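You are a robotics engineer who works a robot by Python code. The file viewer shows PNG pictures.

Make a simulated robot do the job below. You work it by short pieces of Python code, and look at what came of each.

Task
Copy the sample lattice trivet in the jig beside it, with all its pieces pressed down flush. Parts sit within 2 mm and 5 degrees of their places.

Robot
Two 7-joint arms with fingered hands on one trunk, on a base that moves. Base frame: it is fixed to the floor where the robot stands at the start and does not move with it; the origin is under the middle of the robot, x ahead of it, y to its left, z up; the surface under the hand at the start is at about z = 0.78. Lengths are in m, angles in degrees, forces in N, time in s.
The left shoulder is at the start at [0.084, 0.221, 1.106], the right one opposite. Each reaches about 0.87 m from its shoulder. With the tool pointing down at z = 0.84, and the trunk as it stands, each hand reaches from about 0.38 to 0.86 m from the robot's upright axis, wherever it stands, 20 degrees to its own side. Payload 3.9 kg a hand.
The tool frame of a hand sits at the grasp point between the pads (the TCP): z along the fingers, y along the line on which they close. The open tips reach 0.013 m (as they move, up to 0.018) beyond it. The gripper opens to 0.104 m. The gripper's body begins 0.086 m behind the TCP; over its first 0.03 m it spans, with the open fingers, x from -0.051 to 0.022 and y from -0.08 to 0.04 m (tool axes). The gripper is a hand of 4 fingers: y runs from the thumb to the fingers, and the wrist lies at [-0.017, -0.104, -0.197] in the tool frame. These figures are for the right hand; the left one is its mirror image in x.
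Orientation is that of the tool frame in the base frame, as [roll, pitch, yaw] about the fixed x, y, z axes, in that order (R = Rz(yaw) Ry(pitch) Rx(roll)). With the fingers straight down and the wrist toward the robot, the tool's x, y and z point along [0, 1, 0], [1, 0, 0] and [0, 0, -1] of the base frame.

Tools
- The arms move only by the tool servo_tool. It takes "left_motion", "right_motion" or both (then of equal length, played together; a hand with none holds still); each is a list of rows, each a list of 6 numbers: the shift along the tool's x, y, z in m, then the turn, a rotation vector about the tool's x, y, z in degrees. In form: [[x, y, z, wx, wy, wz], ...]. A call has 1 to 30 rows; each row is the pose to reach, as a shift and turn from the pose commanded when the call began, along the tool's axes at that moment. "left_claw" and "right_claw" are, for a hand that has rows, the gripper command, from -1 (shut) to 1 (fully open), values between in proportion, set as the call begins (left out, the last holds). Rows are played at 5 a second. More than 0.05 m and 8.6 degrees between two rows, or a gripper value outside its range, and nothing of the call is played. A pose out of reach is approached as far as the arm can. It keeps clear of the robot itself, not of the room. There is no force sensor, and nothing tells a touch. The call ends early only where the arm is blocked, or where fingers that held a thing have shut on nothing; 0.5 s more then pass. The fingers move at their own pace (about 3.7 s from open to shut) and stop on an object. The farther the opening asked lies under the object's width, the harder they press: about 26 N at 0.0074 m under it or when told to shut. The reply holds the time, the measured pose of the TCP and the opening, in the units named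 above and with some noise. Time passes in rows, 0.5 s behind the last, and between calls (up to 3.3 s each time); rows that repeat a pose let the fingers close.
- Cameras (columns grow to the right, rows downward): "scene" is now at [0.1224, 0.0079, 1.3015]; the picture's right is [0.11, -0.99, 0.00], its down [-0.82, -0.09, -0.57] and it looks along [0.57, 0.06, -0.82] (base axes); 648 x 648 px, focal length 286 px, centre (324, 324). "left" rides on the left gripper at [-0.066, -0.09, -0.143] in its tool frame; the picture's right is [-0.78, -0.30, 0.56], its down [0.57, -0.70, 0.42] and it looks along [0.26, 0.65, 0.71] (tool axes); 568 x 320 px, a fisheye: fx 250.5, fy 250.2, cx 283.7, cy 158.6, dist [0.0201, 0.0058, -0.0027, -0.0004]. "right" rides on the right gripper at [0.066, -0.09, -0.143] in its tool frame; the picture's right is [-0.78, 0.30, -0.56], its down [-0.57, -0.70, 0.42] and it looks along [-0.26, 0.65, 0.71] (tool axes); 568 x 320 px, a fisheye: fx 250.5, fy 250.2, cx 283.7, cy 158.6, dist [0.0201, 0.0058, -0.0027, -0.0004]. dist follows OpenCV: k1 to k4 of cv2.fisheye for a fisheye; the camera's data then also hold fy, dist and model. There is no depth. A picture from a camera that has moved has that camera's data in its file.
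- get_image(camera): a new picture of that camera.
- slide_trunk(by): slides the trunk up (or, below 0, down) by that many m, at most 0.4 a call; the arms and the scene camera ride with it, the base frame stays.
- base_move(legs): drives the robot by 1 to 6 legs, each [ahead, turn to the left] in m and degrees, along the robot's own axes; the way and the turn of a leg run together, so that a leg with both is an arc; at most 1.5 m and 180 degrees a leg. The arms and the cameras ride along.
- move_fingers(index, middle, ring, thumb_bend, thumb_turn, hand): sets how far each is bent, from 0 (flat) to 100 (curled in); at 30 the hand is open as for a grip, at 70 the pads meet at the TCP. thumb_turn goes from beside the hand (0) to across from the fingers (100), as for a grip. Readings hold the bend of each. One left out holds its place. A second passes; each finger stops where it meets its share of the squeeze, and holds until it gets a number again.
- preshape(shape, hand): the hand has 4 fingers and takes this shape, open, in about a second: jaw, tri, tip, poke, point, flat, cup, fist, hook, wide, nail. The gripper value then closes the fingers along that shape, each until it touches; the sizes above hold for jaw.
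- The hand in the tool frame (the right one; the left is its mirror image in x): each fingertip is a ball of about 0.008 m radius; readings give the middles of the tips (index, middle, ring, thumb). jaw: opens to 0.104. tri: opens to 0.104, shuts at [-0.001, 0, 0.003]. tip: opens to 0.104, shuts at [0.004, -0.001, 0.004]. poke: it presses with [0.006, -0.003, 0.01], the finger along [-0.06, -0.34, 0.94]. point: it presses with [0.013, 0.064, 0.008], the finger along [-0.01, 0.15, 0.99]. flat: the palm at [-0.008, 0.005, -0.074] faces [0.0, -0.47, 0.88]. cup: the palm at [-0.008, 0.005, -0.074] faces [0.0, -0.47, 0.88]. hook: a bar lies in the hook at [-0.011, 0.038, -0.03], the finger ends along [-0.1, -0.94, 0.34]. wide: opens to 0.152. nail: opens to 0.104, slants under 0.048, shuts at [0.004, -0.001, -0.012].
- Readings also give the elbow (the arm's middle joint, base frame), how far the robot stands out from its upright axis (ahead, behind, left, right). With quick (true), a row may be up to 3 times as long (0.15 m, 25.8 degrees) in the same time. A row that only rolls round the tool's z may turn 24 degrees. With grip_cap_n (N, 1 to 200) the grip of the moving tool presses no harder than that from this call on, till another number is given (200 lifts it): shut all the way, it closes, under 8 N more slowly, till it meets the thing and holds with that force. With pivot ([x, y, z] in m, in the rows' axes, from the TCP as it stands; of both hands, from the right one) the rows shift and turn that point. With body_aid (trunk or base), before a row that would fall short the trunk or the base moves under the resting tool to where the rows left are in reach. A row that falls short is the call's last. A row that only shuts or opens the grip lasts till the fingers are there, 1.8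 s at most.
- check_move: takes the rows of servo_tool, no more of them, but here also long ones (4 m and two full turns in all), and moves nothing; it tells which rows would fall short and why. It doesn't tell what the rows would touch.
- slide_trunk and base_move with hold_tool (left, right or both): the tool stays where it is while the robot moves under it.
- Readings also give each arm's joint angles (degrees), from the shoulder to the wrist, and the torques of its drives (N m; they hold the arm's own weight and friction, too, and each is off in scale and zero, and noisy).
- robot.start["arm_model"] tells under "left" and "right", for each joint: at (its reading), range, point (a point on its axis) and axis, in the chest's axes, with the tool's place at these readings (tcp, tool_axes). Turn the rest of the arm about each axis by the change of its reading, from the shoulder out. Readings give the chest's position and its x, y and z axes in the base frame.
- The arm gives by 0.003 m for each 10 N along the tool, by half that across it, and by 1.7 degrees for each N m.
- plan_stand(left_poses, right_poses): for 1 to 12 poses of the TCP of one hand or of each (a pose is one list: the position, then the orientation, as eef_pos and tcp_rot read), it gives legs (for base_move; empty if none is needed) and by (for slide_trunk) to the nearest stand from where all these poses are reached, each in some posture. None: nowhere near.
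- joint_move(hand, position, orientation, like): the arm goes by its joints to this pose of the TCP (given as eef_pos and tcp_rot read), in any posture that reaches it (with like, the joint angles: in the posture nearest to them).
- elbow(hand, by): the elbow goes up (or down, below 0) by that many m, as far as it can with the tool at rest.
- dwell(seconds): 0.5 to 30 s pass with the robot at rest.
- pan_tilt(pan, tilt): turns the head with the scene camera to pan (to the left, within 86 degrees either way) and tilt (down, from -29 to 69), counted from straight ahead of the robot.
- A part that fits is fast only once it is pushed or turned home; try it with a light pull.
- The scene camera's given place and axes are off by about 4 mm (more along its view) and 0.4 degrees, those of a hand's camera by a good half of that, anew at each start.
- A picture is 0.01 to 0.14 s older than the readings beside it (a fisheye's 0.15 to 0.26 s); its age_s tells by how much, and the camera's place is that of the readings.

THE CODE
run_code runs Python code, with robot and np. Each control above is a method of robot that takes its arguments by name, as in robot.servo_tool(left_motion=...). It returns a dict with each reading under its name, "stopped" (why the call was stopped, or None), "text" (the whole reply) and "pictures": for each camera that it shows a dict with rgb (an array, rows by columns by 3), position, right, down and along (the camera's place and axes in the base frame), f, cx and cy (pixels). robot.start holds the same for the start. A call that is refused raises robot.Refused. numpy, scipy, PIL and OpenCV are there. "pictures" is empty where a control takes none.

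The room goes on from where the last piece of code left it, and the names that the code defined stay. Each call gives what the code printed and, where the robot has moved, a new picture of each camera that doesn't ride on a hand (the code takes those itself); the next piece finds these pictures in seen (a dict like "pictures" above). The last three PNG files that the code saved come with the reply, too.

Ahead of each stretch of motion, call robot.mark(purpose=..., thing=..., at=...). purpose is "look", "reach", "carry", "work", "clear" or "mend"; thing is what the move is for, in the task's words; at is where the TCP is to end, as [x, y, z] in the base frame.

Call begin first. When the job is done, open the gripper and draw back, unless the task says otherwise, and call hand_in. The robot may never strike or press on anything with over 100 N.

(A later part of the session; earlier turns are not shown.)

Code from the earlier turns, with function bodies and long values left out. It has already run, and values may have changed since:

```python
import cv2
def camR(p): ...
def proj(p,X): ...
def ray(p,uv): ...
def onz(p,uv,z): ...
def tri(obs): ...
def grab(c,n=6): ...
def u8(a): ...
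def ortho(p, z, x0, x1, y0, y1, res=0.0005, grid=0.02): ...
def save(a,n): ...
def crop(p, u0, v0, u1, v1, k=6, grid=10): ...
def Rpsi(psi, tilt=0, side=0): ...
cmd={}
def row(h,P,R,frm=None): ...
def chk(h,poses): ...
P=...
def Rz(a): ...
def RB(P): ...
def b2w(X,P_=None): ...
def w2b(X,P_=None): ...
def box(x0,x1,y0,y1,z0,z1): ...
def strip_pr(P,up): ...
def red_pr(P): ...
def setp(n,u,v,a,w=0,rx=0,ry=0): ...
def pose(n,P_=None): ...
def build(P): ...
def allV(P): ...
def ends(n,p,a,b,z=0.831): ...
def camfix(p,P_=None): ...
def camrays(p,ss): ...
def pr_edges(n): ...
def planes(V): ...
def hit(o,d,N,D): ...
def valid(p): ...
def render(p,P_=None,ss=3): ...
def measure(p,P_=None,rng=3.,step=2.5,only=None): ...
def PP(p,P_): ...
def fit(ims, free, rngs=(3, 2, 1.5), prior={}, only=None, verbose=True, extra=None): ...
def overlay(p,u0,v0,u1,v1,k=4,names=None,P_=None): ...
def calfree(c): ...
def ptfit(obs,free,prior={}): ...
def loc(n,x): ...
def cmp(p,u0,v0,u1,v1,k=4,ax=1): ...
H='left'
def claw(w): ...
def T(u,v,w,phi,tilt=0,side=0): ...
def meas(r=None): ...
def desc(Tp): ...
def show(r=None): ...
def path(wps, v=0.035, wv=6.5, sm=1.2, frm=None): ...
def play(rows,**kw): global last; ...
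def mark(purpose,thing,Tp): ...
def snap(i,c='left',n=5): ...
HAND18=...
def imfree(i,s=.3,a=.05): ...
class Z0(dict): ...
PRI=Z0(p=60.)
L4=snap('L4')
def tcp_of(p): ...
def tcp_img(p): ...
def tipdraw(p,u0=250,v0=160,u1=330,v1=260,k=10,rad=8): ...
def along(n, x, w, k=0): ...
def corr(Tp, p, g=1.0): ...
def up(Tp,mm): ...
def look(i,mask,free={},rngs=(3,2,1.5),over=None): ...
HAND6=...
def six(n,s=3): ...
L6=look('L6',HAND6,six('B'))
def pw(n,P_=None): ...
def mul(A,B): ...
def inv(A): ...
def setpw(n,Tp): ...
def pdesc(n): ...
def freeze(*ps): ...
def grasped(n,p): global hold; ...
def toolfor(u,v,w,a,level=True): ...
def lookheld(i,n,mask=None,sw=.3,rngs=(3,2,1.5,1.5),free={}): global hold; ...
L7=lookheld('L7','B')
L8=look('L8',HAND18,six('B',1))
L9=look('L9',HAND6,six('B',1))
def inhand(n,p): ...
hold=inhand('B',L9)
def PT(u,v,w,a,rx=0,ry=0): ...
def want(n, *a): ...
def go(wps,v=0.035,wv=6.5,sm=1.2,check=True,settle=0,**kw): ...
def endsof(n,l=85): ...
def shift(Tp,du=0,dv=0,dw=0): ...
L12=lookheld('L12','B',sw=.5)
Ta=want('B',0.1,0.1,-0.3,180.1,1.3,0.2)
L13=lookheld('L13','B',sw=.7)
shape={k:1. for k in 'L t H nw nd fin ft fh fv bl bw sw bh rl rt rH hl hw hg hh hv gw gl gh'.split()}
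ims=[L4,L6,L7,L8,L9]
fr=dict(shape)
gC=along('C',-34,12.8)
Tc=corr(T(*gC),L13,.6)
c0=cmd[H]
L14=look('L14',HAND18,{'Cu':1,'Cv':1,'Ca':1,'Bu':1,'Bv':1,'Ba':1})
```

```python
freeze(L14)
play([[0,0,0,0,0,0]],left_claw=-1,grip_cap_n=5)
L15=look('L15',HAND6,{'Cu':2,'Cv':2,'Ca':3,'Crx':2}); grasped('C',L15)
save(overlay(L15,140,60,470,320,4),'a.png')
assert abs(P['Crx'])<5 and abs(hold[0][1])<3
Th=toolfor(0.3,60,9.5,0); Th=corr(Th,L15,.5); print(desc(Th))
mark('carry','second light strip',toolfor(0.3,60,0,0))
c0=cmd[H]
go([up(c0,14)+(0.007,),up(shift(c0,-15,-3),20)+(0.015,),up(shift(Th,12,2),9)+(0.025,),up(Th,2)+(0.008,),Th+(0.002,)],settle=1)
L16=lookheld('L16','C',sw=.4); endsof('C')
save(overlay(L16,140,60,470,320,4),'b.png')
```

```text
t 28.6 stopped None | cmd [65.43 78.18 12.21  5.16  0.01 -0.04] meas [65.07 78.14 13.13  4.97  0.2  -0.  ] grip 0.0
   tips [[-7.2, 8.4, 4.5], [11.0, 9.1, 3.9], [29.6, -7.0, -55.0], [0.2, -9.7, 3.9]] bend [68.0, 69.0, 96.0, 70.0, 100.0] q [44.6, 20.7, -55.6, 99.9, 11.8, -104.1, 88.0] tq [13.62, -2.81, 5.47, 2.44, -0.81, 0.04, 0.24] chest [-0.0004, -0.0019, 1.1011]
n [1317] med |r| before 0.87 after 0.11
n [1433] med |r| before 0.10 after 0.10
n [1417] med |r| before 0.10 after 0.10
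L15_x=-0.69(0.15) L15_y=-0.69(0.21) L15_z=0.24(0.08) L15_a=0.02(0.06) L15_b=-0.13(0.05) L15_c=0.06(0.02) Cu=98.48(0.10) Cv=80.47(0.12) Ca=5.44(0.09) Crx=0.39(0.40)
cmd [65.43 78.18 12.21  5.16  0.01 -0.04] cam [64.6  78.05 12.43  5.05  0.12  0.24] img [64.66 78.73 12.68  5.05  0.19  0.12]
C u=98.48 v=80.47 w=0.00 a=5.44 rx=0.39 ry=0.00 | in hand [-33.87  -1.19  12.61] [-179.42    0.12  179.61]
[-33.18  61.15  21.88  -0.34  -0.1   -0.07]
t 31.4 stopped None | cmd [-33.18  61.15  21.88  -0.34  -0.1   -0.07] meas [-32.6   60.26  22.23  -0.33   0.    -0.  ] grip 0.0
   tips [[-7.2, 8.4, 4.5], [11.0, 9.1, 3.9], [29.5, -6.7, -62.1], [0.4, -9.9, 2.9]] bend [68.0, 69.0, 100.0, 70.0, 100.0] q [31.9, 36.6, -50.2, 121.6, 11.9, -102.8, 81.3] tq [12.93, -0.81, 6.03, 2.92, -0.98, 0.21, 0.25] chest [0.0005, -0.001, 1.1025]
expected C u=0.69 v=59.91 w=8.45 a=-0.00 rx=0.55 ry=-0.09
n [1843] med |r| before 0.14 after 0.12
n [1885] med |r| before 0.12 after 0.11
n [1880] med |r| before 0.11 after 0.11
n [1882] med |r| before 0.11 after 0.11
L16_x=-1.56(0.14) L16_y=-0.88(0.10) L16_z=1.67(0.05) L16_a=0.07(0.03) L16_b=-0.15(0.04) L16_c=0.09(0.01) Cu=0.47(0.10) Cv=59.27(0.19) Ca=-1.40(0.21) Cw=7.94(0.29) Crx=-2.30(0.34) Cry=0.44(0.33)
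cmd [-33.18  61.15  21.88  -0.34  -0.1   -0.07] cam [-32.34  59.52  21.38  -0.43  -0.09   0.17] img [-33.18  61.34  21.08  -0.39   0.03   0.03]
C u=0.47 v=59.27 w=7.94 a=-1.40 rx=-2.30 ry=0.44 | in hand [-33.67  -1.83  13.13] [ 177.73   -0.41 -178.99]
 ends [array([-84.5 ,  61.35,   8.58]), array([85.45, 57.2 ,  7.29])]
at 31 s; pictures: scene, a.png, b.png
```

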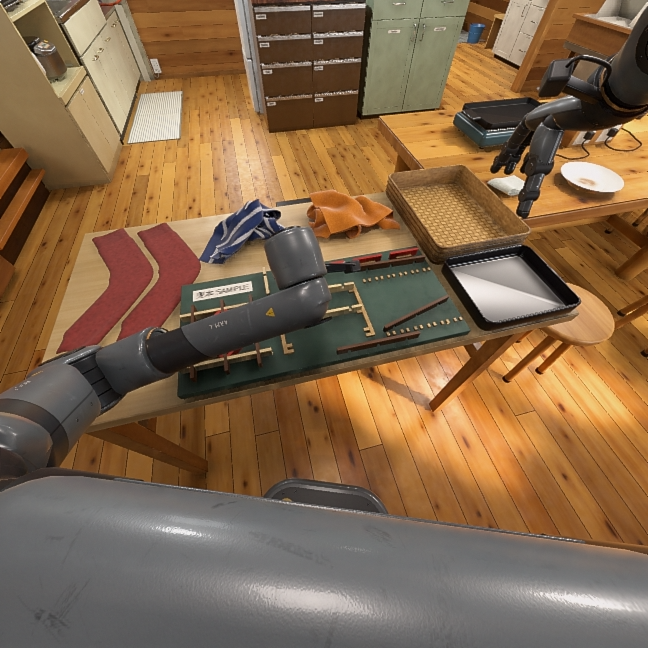

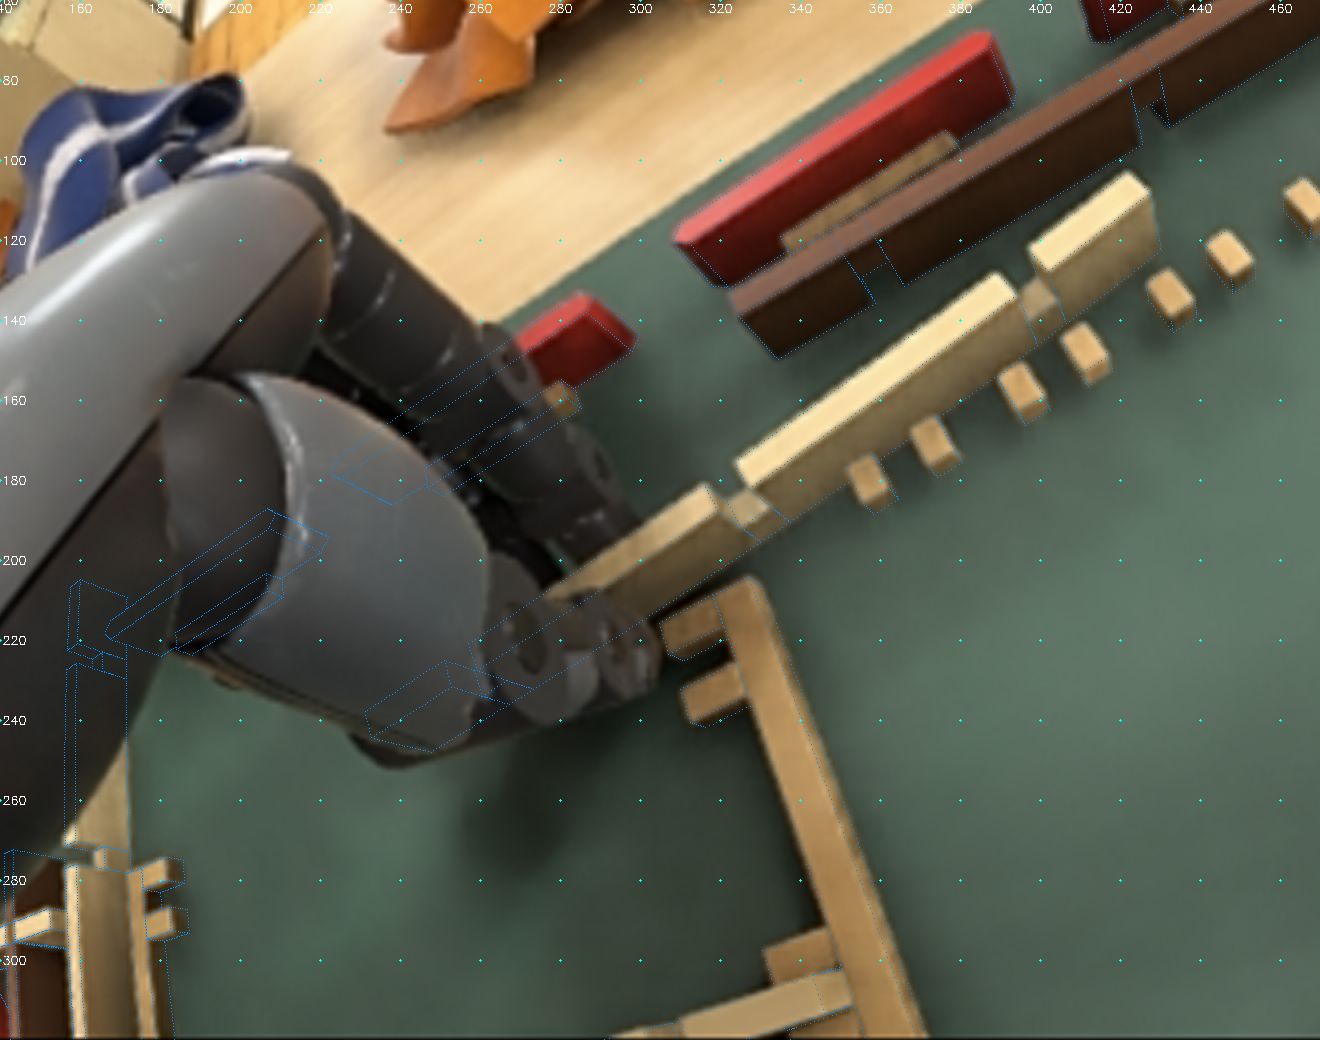

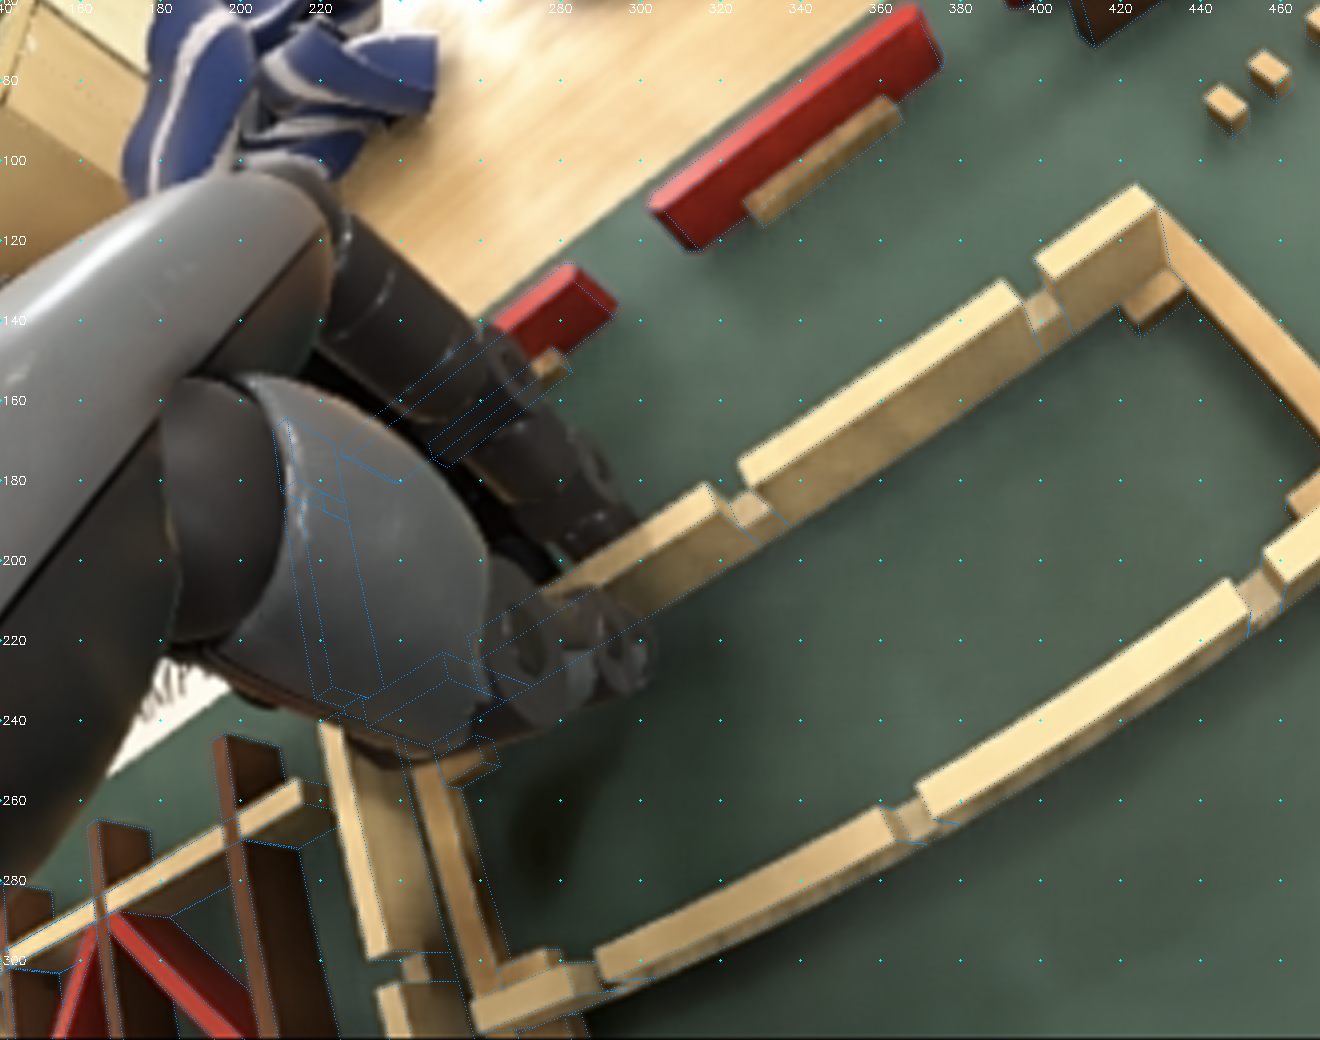

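```python
def armmask(p):
    a=cv2.GaussianBlur(p['rgb'],(0,0),0.8); mx=a.max(2); mn=a.min(2)
    m=(((mx-mn)<0.13*mx+1.5)&((a[...,1]-a[...,0])<0.07*mx+1)).astype(np.uint8)
    m=cv2.morphologyEx(m,cv2.MORPH_OPEN,np.ones((4,4),np.uint8)); m=cv2.morphologyEx(m,cv2.MORPH_CLOSE,np.ones((9,9),np.uint8))
    n,lab,st,_=cv2.connectedComponentsWithStats(m); m=np.isin(lab,[i for i in range(1,n) if st[i,4]>400]).astype(np.uint8)
    return cv2.dilate(m,np.ones((5,5),np.uint8))>0
def scene(i):
    s=snap(i,'scene',8); s['maskimg']=armmask(s); fit([s],imfree(i,2,.2),rngs=(2,1.5),prior=PRI,verbose=False); return s
def stereo(p,n,i,free={},l=85):
    global hold
    p.pop('over',None); s=scene(i)
    fit([p,s],{**imfree(p['id'],1.5,.2),**imfree(i,2,.2),**six(n,2),**free},rngs=(1.5,1.5,1.5),prior=PRI)
    hold=inhand(n,p); endsof(n,l); freeze(p,s); return s
S2=stereo(L16,'C','S2',{'Bu':1,'Bv':1,'Ba':1}); endsof('B')
save(overlay(S2,240,240,400,360,8),'a.png')
```

```text
n [1882, 993] med |r| before 0.09 after 0.09
n [1891, 998] med |r| before 0.09 after 0.09
n [1890, 997] med |r| before 0.09 after 0.09
L16_x=-1.37(0.16) L16_y=-0.64(0.13) L16_z=1.52(0.07) L16_a=0.02(0.04) L16_b=-0.10(0.04) L16_c=0.12(0.01) S2_x=-0.52(0.90) S2_y=0.05(0.78) S2_z=0.27(0.38) S2_a=-0.00(0.08) S2_b=-0.05(0.08) S2_c=0.00(0.03) Cu=0.42(0.10) Cv=59.15(0.31) Ca=-0.95(0.35) Cw=7.85(0.52) Crx=-2.53(0.35) Cry=1.16(0.58) Bu=0.38(0.09) Bv=-0.13(0.06) Ba=180.02(0.04)
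C u=0.42 v=59.15 w=7.85 a=-0.95 rx=-2.53 ry=1.16 | in hand [-33.61  -1.84  13.23] [ 177.42   -1.12 -179.42]
 ends [array([-84.56,  60.56,   9.57]), array([85.39, 57.73,  6.13])]
 ends [array([85.38, -0.1 ,  0.  ]), array([-84.62,  -0.16,   0.  ])]
at 31 s; pictures: a.png
```

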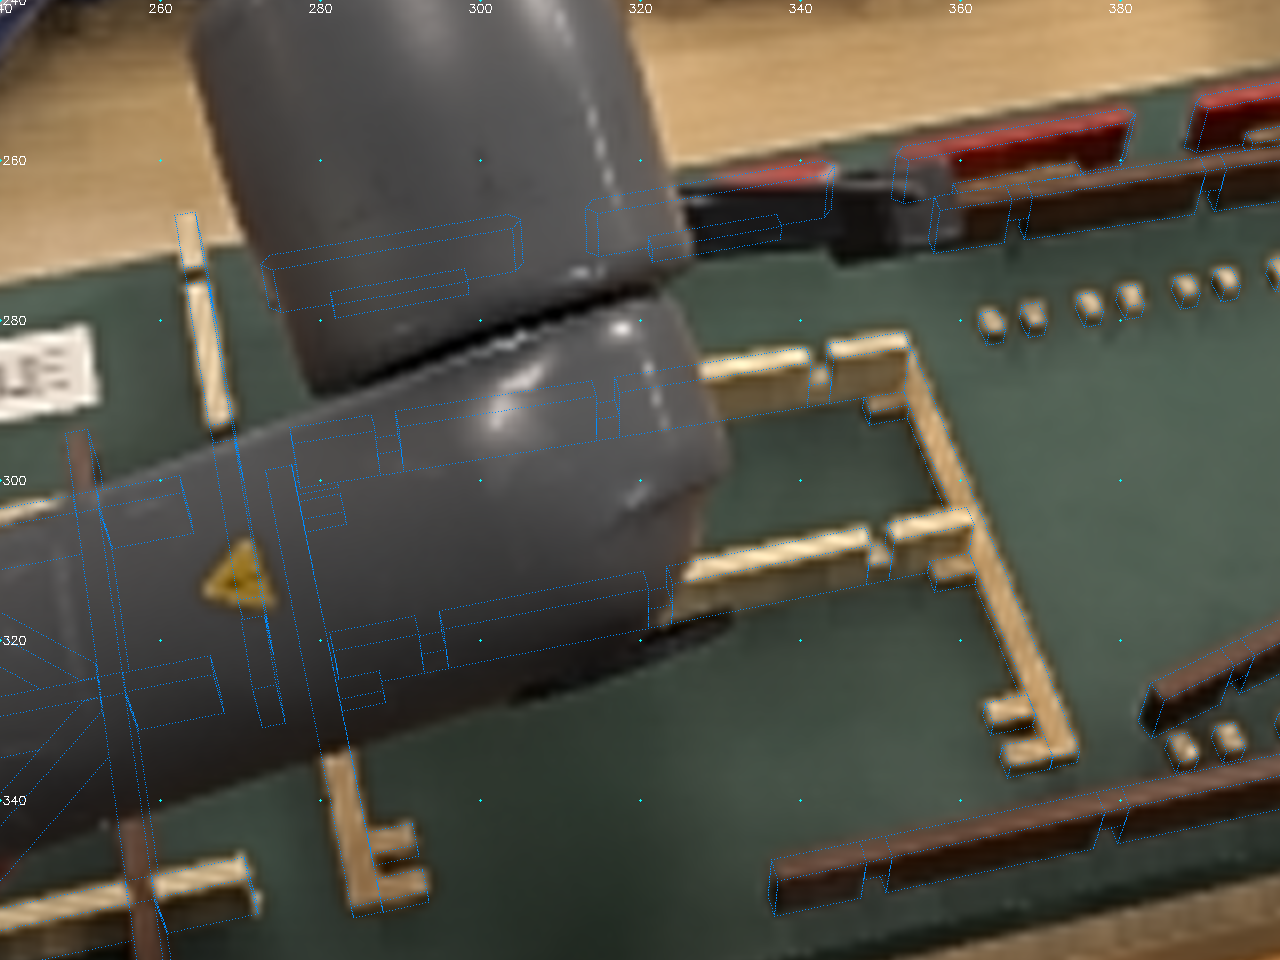

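```python
Ta=want('C',0.1,60,8.0,0.05,-1.5,1.16)
go([Ta+(0.0012,)],sm=.6,settle=2)
L17=lookheld('L17','C',sw=1); endsof('C')
S3=stereo(L17,'C','S3')
save(overlay(L17,220,80,470,300,6),'a.png')
```

```text
t 32.3 stopped None | cmd [-33.52  61.17  22.05   0.65  -1.13  -0.08] meas [-32.93  61.66  23.63   0.37  -1.    -0.2 ] grip 0.0
   tips [[-7.2, 8.4, 4.5], [11.0, 9.1, 3.9], [29.5, -6.7, -62.1], [0.4, -9.9, 2.9]] bend [68.0, 69.0, 100.0, 70.0, 100.0] q [31.7, 36.6, -50.6, 121.8, 10.6, -103.1, 82.3] tq [12.51, -1.27, 6.24, 2.57, -0.93, 0.2, 0.23] chest [0.0005, -0.001, 1.1025]
expected C u=-0.02 v=59.67 w=8.90 a=-0.10 rx=-1.64 ry=0.95
n [1892] med |r| before 0.10 after 0.10
n [1895] med |r| before 0.10 after 0.10
n [1886] med |r| before 0.10 after 0.10
n [1887] med |r| before 0.10 after 0.10
L17_x=-1.12(0.14) L17_y=0.87(0.11) L17_z=0.89(0.05) L17_a=-0.01(0.03) L17_b=-0.13(0.04) L17_c=-0.02(0.01) Cu=-0.02(0.10) Cv=59.69(0.29) Ca=-0.10(0.32) Cw=8.89(0.46) Crx=-1.60(0.35) Cry=0.97(0.50)
cmd [-33.52  61.17  22.05   0.65  -1.13  -0.08] cam [-32.41  60.82  22.63   0.55  -1.02  -0.11] img [-33.69  61.02  22.05   0.47  -0.94  -0.19]
C u=-0.02 v=59.69 w=8.89 a=-0.10 rx=-1.60 ry=0.97 | in hand [-33.61  -1.82  13.24] [ 177.45   -1.15 -179.42]
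 ends [array([-85.01,  59.83,  10.33]), array([84.97, 59.55,  7.45])]
n [1886, 994] med |r| before 0.09 after 0.09
n [1887, 995] med |r| before 0.09 after 0.09
n [1887, 995] med |r| before 0.09 after 0.09
L17_x=-1.12(0.14) L17_y=0.87(0.11) L17_z=0.88(0.05) L17_a=-0.01(0.03) L17_b=-0.13(0.04) L17_c=-0.02(0.01) S3_x=-0.48(0.90) S3_y=-0.00(0.79) S3_z=0.21(0.38) S3_a=-0.00(0.08) S3_b=-0.04(0.08) S3_c=0.00(0.03) Cu=-0.02(0.10) Cv=59.69(0.33) Ca=-0.09(0.37) Cw=8.90(0.53) Crx=-1.59(0.35) Cry=0.97(0.58)
C u=-0.02 v=59.69 w=8.90 a=-0.09 rx=-1.59 ry=0.97 | in hand [-33.61  -1.83  13.23] [ 177.46   -1.15 -179.42]
 ends [array([-85.01,  59.83,  10.33]), array([84.97, 59.54,  7.46])]
at 32 s; pictures: scene, a.png
```

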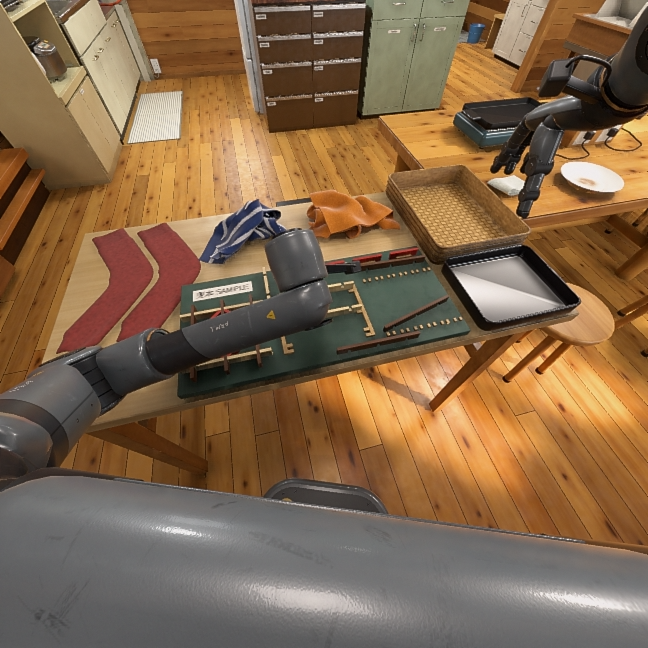

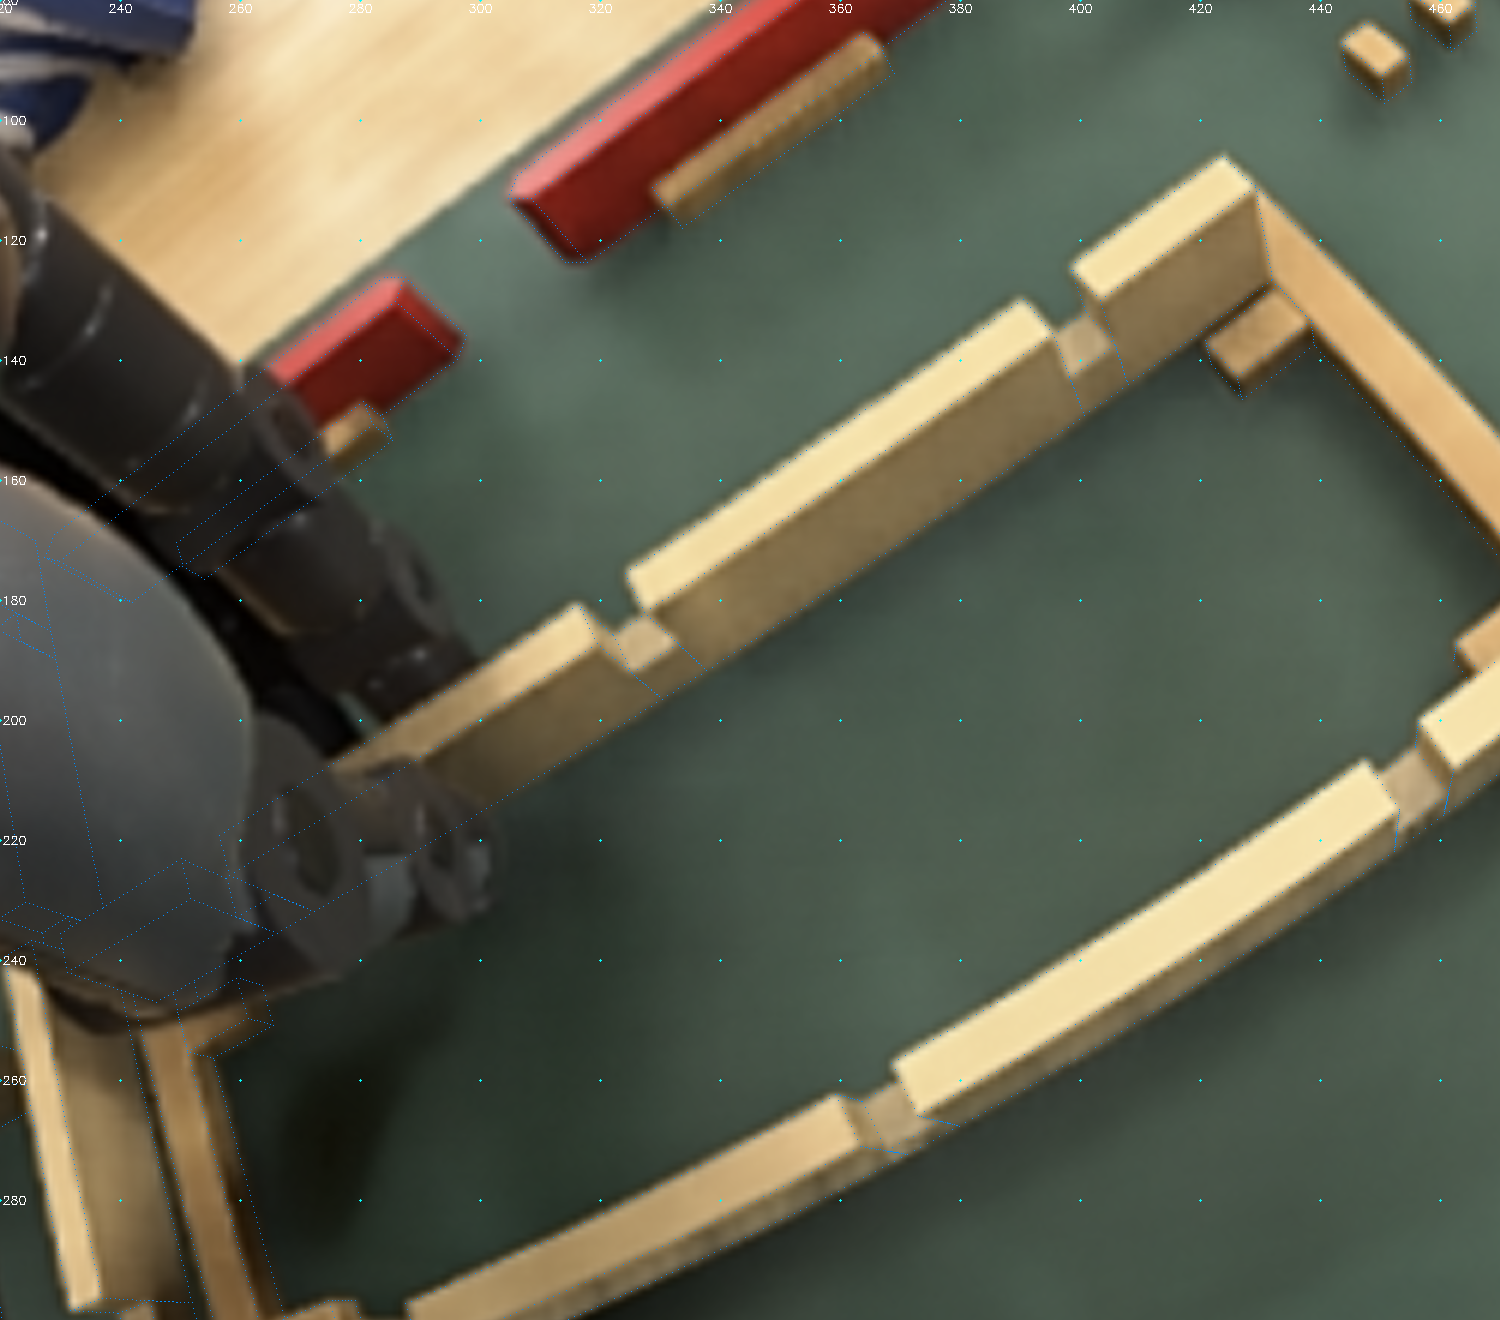

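```python
Ta=want('C',0.1,60.05,7.5,0.02,-1.5,0.97); Tb=want('C',0.2,60.05,1.5,0.02,-1.5,0.8)
go([Ta+(0.0012,),Tb+(0.002,)],sm=.6,settle=1)
L18=lookheld('L18','C',sw=1); endsof('C')
save(overlay(L18,220,80,470,300,6),'a.png')
```

```text
t 33.8 stopped None | cmd [-33.35  61.45  14.56   0.76  -1.22  -0.25] meas [-32.74  62.45  16.33   0.77  -1.3   -0.2 ] grip 0.0
   tips [[-7.2, 8.4, 4.5], [11.0, 9.1, 3.9], [29.5, -6.7, -62.1], [0.4, -9.9, 2.9]] bend [68.0, 69.0, 100.0, 70.0, 100.0] q [31.2, 36.7, -51.1, 121.3, 9.8, -102.3, 82.6] tq [11.7, -1.29, 6.01, 2.46, -0.71, 0.15, 0.24] chest [0.0002, -0.001, 1.1025]
expected C u=-1.25 v=61.33 w=3.72 a=0.39 rx=-1.17 ry=0.88
n [1806] med |r| before 0.11 after 0.10
n [1863] med |r| before 0.10 after 0.09
n [1854] med |r| before 0.09 after 0.09
n [1857] med |r| before 0.09 after 0.09
L18_x=0.57(0.13) L18_y=-0.05(0.10) L18_z=0.25(0.05) L18_a=-0.02(0.03) L18_b=0.03(0.04) L18_c=0.21(0.01) Cu=-1.48(0.10) Cv=61.07(0.29) Ca=-0.62(0.35) Cw=2.95(0.47) Crx=-0.40(0.35) Cry=1.94(0.56)
cmd [-33.35  61.45  14.56   0.76  -1.22  -0.25] cam [-35.4   62.2   17.3    0.79  -1.28  -0.16] img [-34.94  62.29  16.83   0.95  -1.37  -0.28]
C u=-1.48 v=61.07 w=2.95 a=-0.62 rx=-0.40 ry=1.94 | in hand [-33.36  -2.11  14.  ] [ 178.22   -2.19 -178.39]
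 ends [array([-86.43,  61.99,   5.83]), array([83.46, 60.15,  0.06])]
at 34 s; pictures: scene, a.png
```

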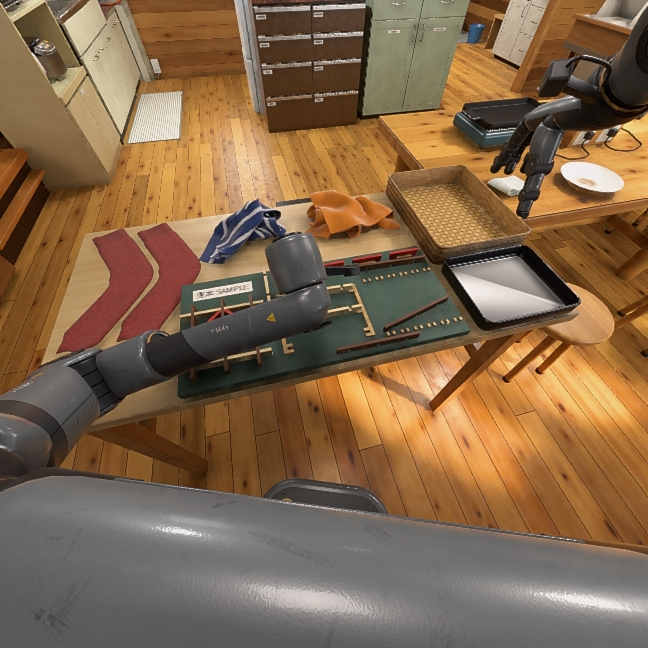

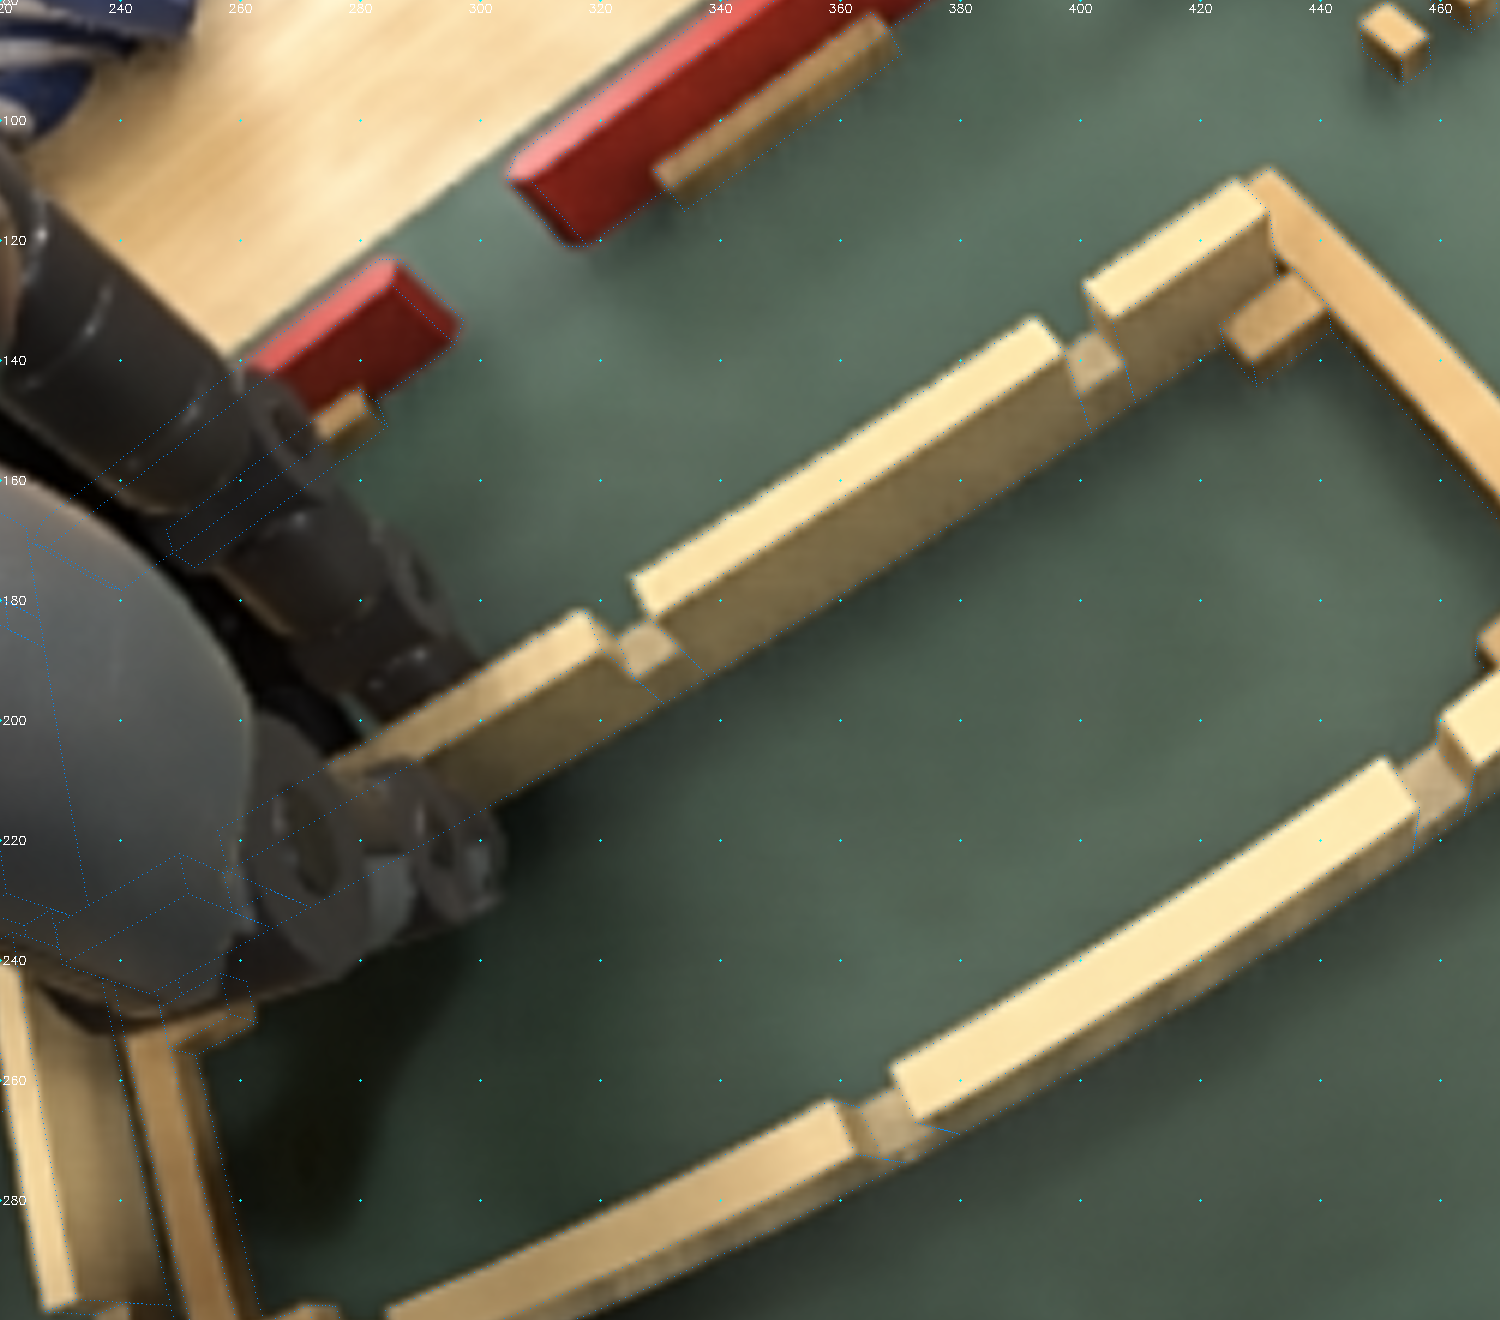

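```python
go([shift(cmd[H],0.55,-0.75,1.7)+(0.0012,)],sm=.6,settle=1)
L19=lookheld('L19','C',sw=1); endsof('C')
save(overlay(L19,220,80,470,300,6),'a.png')
```

```text
t 34.7 stopped None | cmd [-32.8   60.7   16.26   0.76  -1.22  -0.25] meas [-32.98  60.4   17.63   0.77  -1.3   -0.2 ] grip 0.0
   tips [[-7.2, 8.4, 4.5], [11.1, 8.5, 4.4], [30.3, -5.2, -63.0], [-0.1, -10.3, 2.6]] bend [69.0, 70.0, 100.0, 70.0, 100.0] q [31.2, 36.5, -51.2, 121.3, 9.7, -102.5, 82.7] tq [11.6, -1.39, 6.27, 3.09, -0.86, 0.31, 0.19] chest [0.0004, -0.001, 1.1024]
expected C u=-0.80 v=59.86 w=2.72 a=-0.83 rx=-0.74 ry=2.07
n [1790] med |r| before 0.25 after 0.10
n [1851] med |r| before 0.10 after 0.10
n [1847] med |r| before 0.10 after 0.10
n [1846] med |r| before 0.10 after 0.10
L19_x=-0.54(0.13) L19_y=-1.86(0.10) L19_z=0.46(0.05) L19_a=-0.08(0.03) L19_b=-0.04(0.04) L19_c=0.10(0.01) Cu=-0.85(0.10) Cv=60.21(0.30) Ca=-0.07(0.36) Cw=2.95(0.49) Crx=-0.09(0.35) Cry=2.14(0.56)
cmd [-32.8   60.7   16.26   0.76  -1.22  -0.25] cam [-35.08  59.5   16.01   0.83  -1.16  -0.06] img [-34.31  61.41  16.78   0.84  -1.23  -0.18]
C u=-0.85 v=60.21 w=2.95 a=-0.07 rx=-0.09 ry=2.14 | in hand [-33.39  -1.98  13.89] [ 178.68   -2.31 -179.04]
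 ends [array([-85.79,  60.32,   6.13]), array([84.09, 60.1 , -0.23])]
at 35 s; pictures: scene, a.png
```

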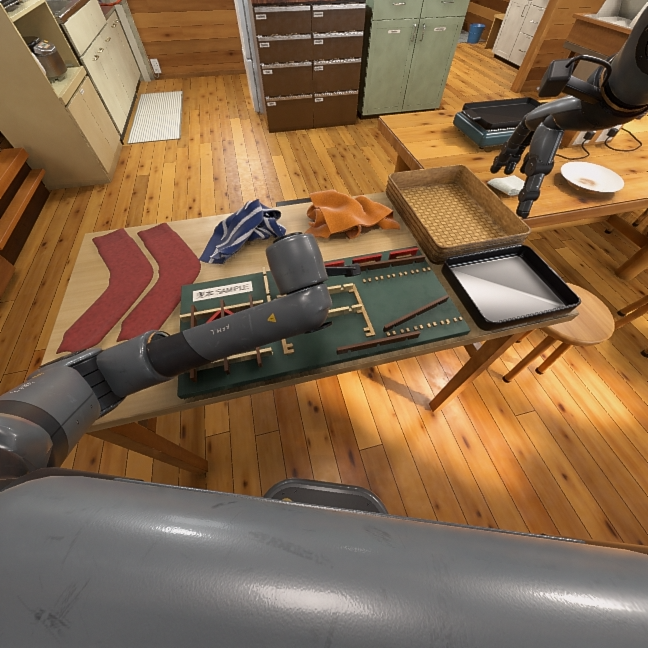

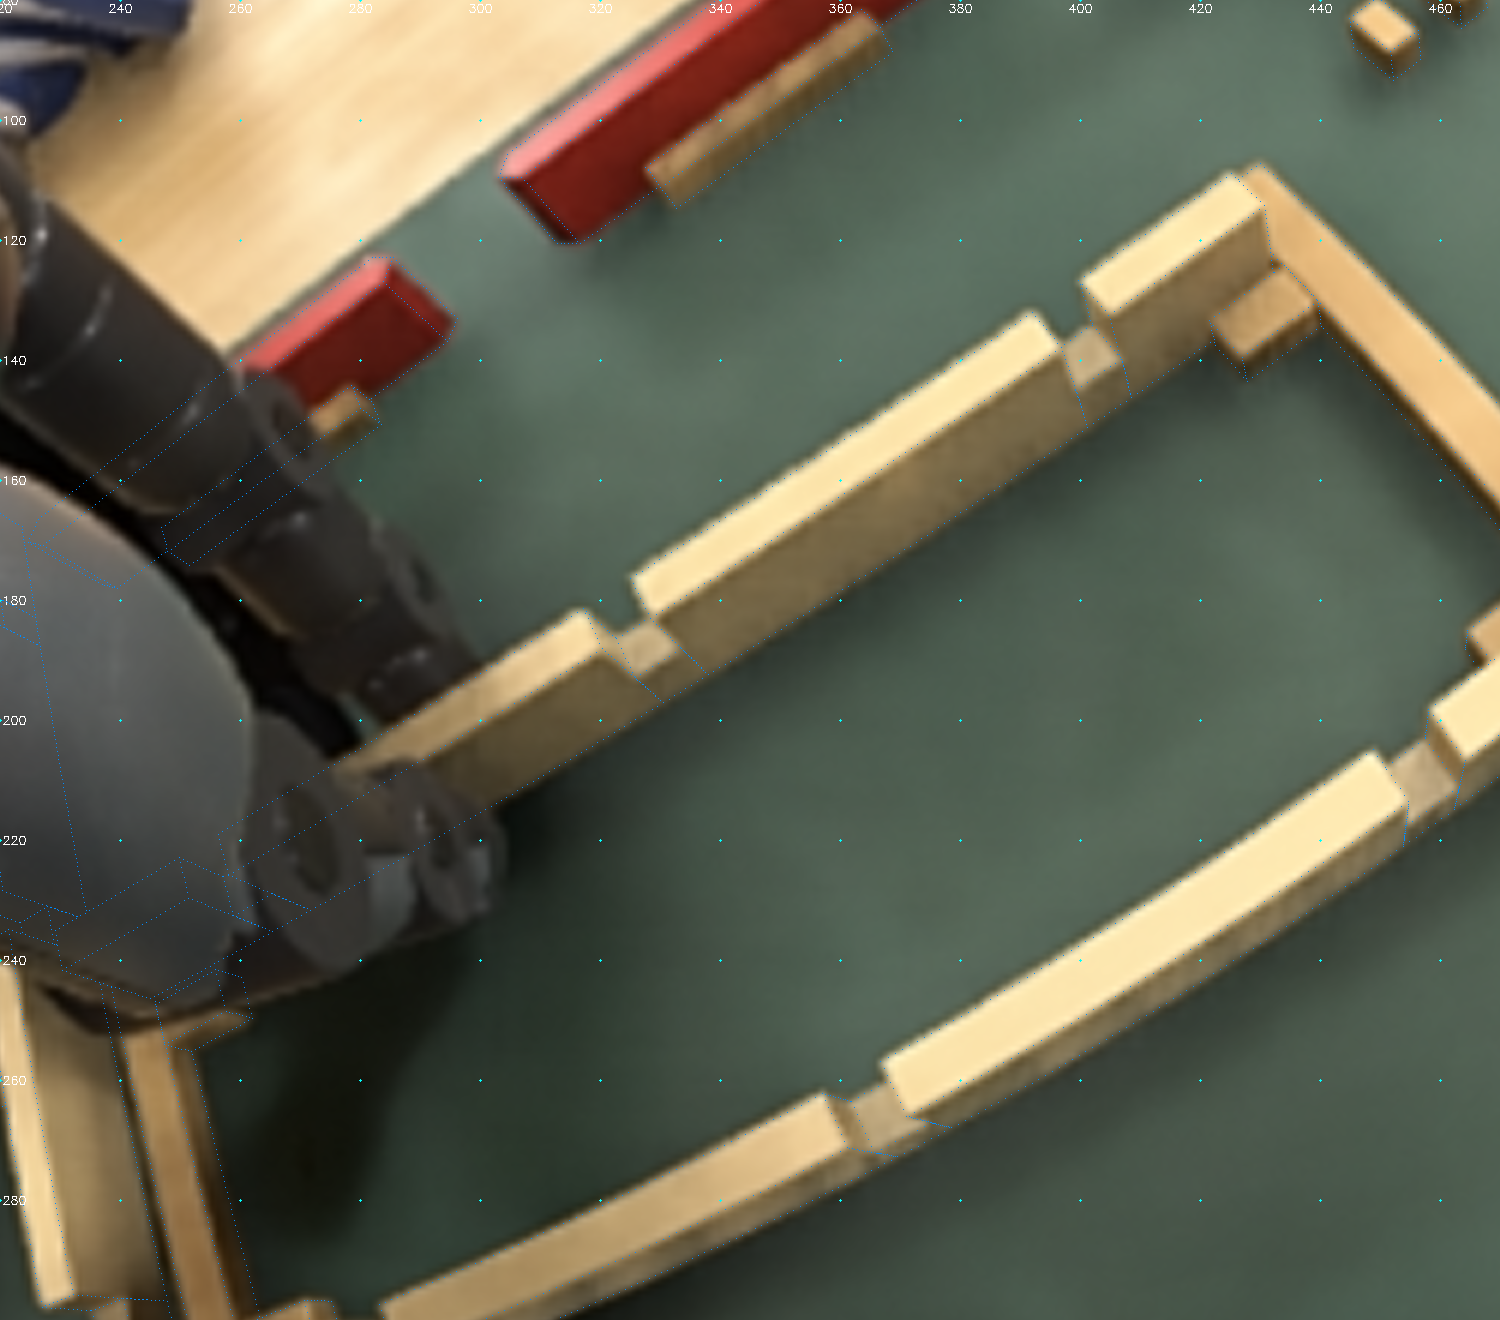

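```python
Ta=shift(cmd[H],1.6,-0.15,0); Tb=want('C',0.9,60.0,-0.3,-0.07,-0.09,0.3)
go([Ta+(0.0008,),Tb+(0.0015,)],sm=.5,settle=1)
L20=lookheld('L20','C',sw=1); endsof('C')
save(overlay(L20,220,80,470,300,6),'a.png')
```

```text
t 36.2 stopped None | cmd [-31.46  60.49  11.97   0.8   -1.19  -2.09] meas [-33.89  60.53  13.93   0.91  -1.3   -1.9 ] grip 0.0
   tips [[-7.2, 8.4, 4.5], [10.7, 9.1, 4.1], [30.3, -5.2, -63.0], [-0.1, -10.3, 2.6]] bend [68.0, 70.0, 100.0, 70.0, 100.0] q [29.9, 36.9, -50.9, 121.7, 8.9, -100.5, 83.6] tq [11.34, -1.14, 5.81, 3.0, -0.57, 0.48, 0.27] chest [0.0004, -0.0007, 1.1025]
expected C u=0.47 v=59.59 w=0.55 a=0.02 rx=0.06 ry=0.30
n [1823] med |r| before 0.11 after 0.10
n [1820] med |r| before 0.10 after 0.10
n [1816] med |r| before 0.10 after 0.10
n [1816] med |r| before 0.10 after 0.10
L20_x=-0.93(0.13) L20_y=0.16(0.10) L20_z=0.41(0.05) L20_a=-0.06(0.03) L20_b=-0.07(0.04) L20_c=0.09(0.01) Cu=0.26(0.11) Cv=59.89(0.30) Ca=0.23(0.35) Cw=0.54(0.49) Crx=1.13(0.37) Cry=0.68(0.55)
cmd [-31.46  60.49  11.97   0.8   -1.19  -2.09] cam [-32.81  60.2   13.24   0.98  -1.32  -1.9 ] img [-33.42  60.69  13.29   0.98  -1.35  -2.03]
C u=0.26 v=59.89 w=0.54 a=0.23 rx=1.13 ry=0.68 | in hand [-33.19  -1.67  13.89] [ 179.76   -2.69 -179.24]
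 ends [array([-84.74,  59.55,   1.55]), array([85.25, 60.24, -0.47])]
at 36 s; pictures: scene, a.png
```

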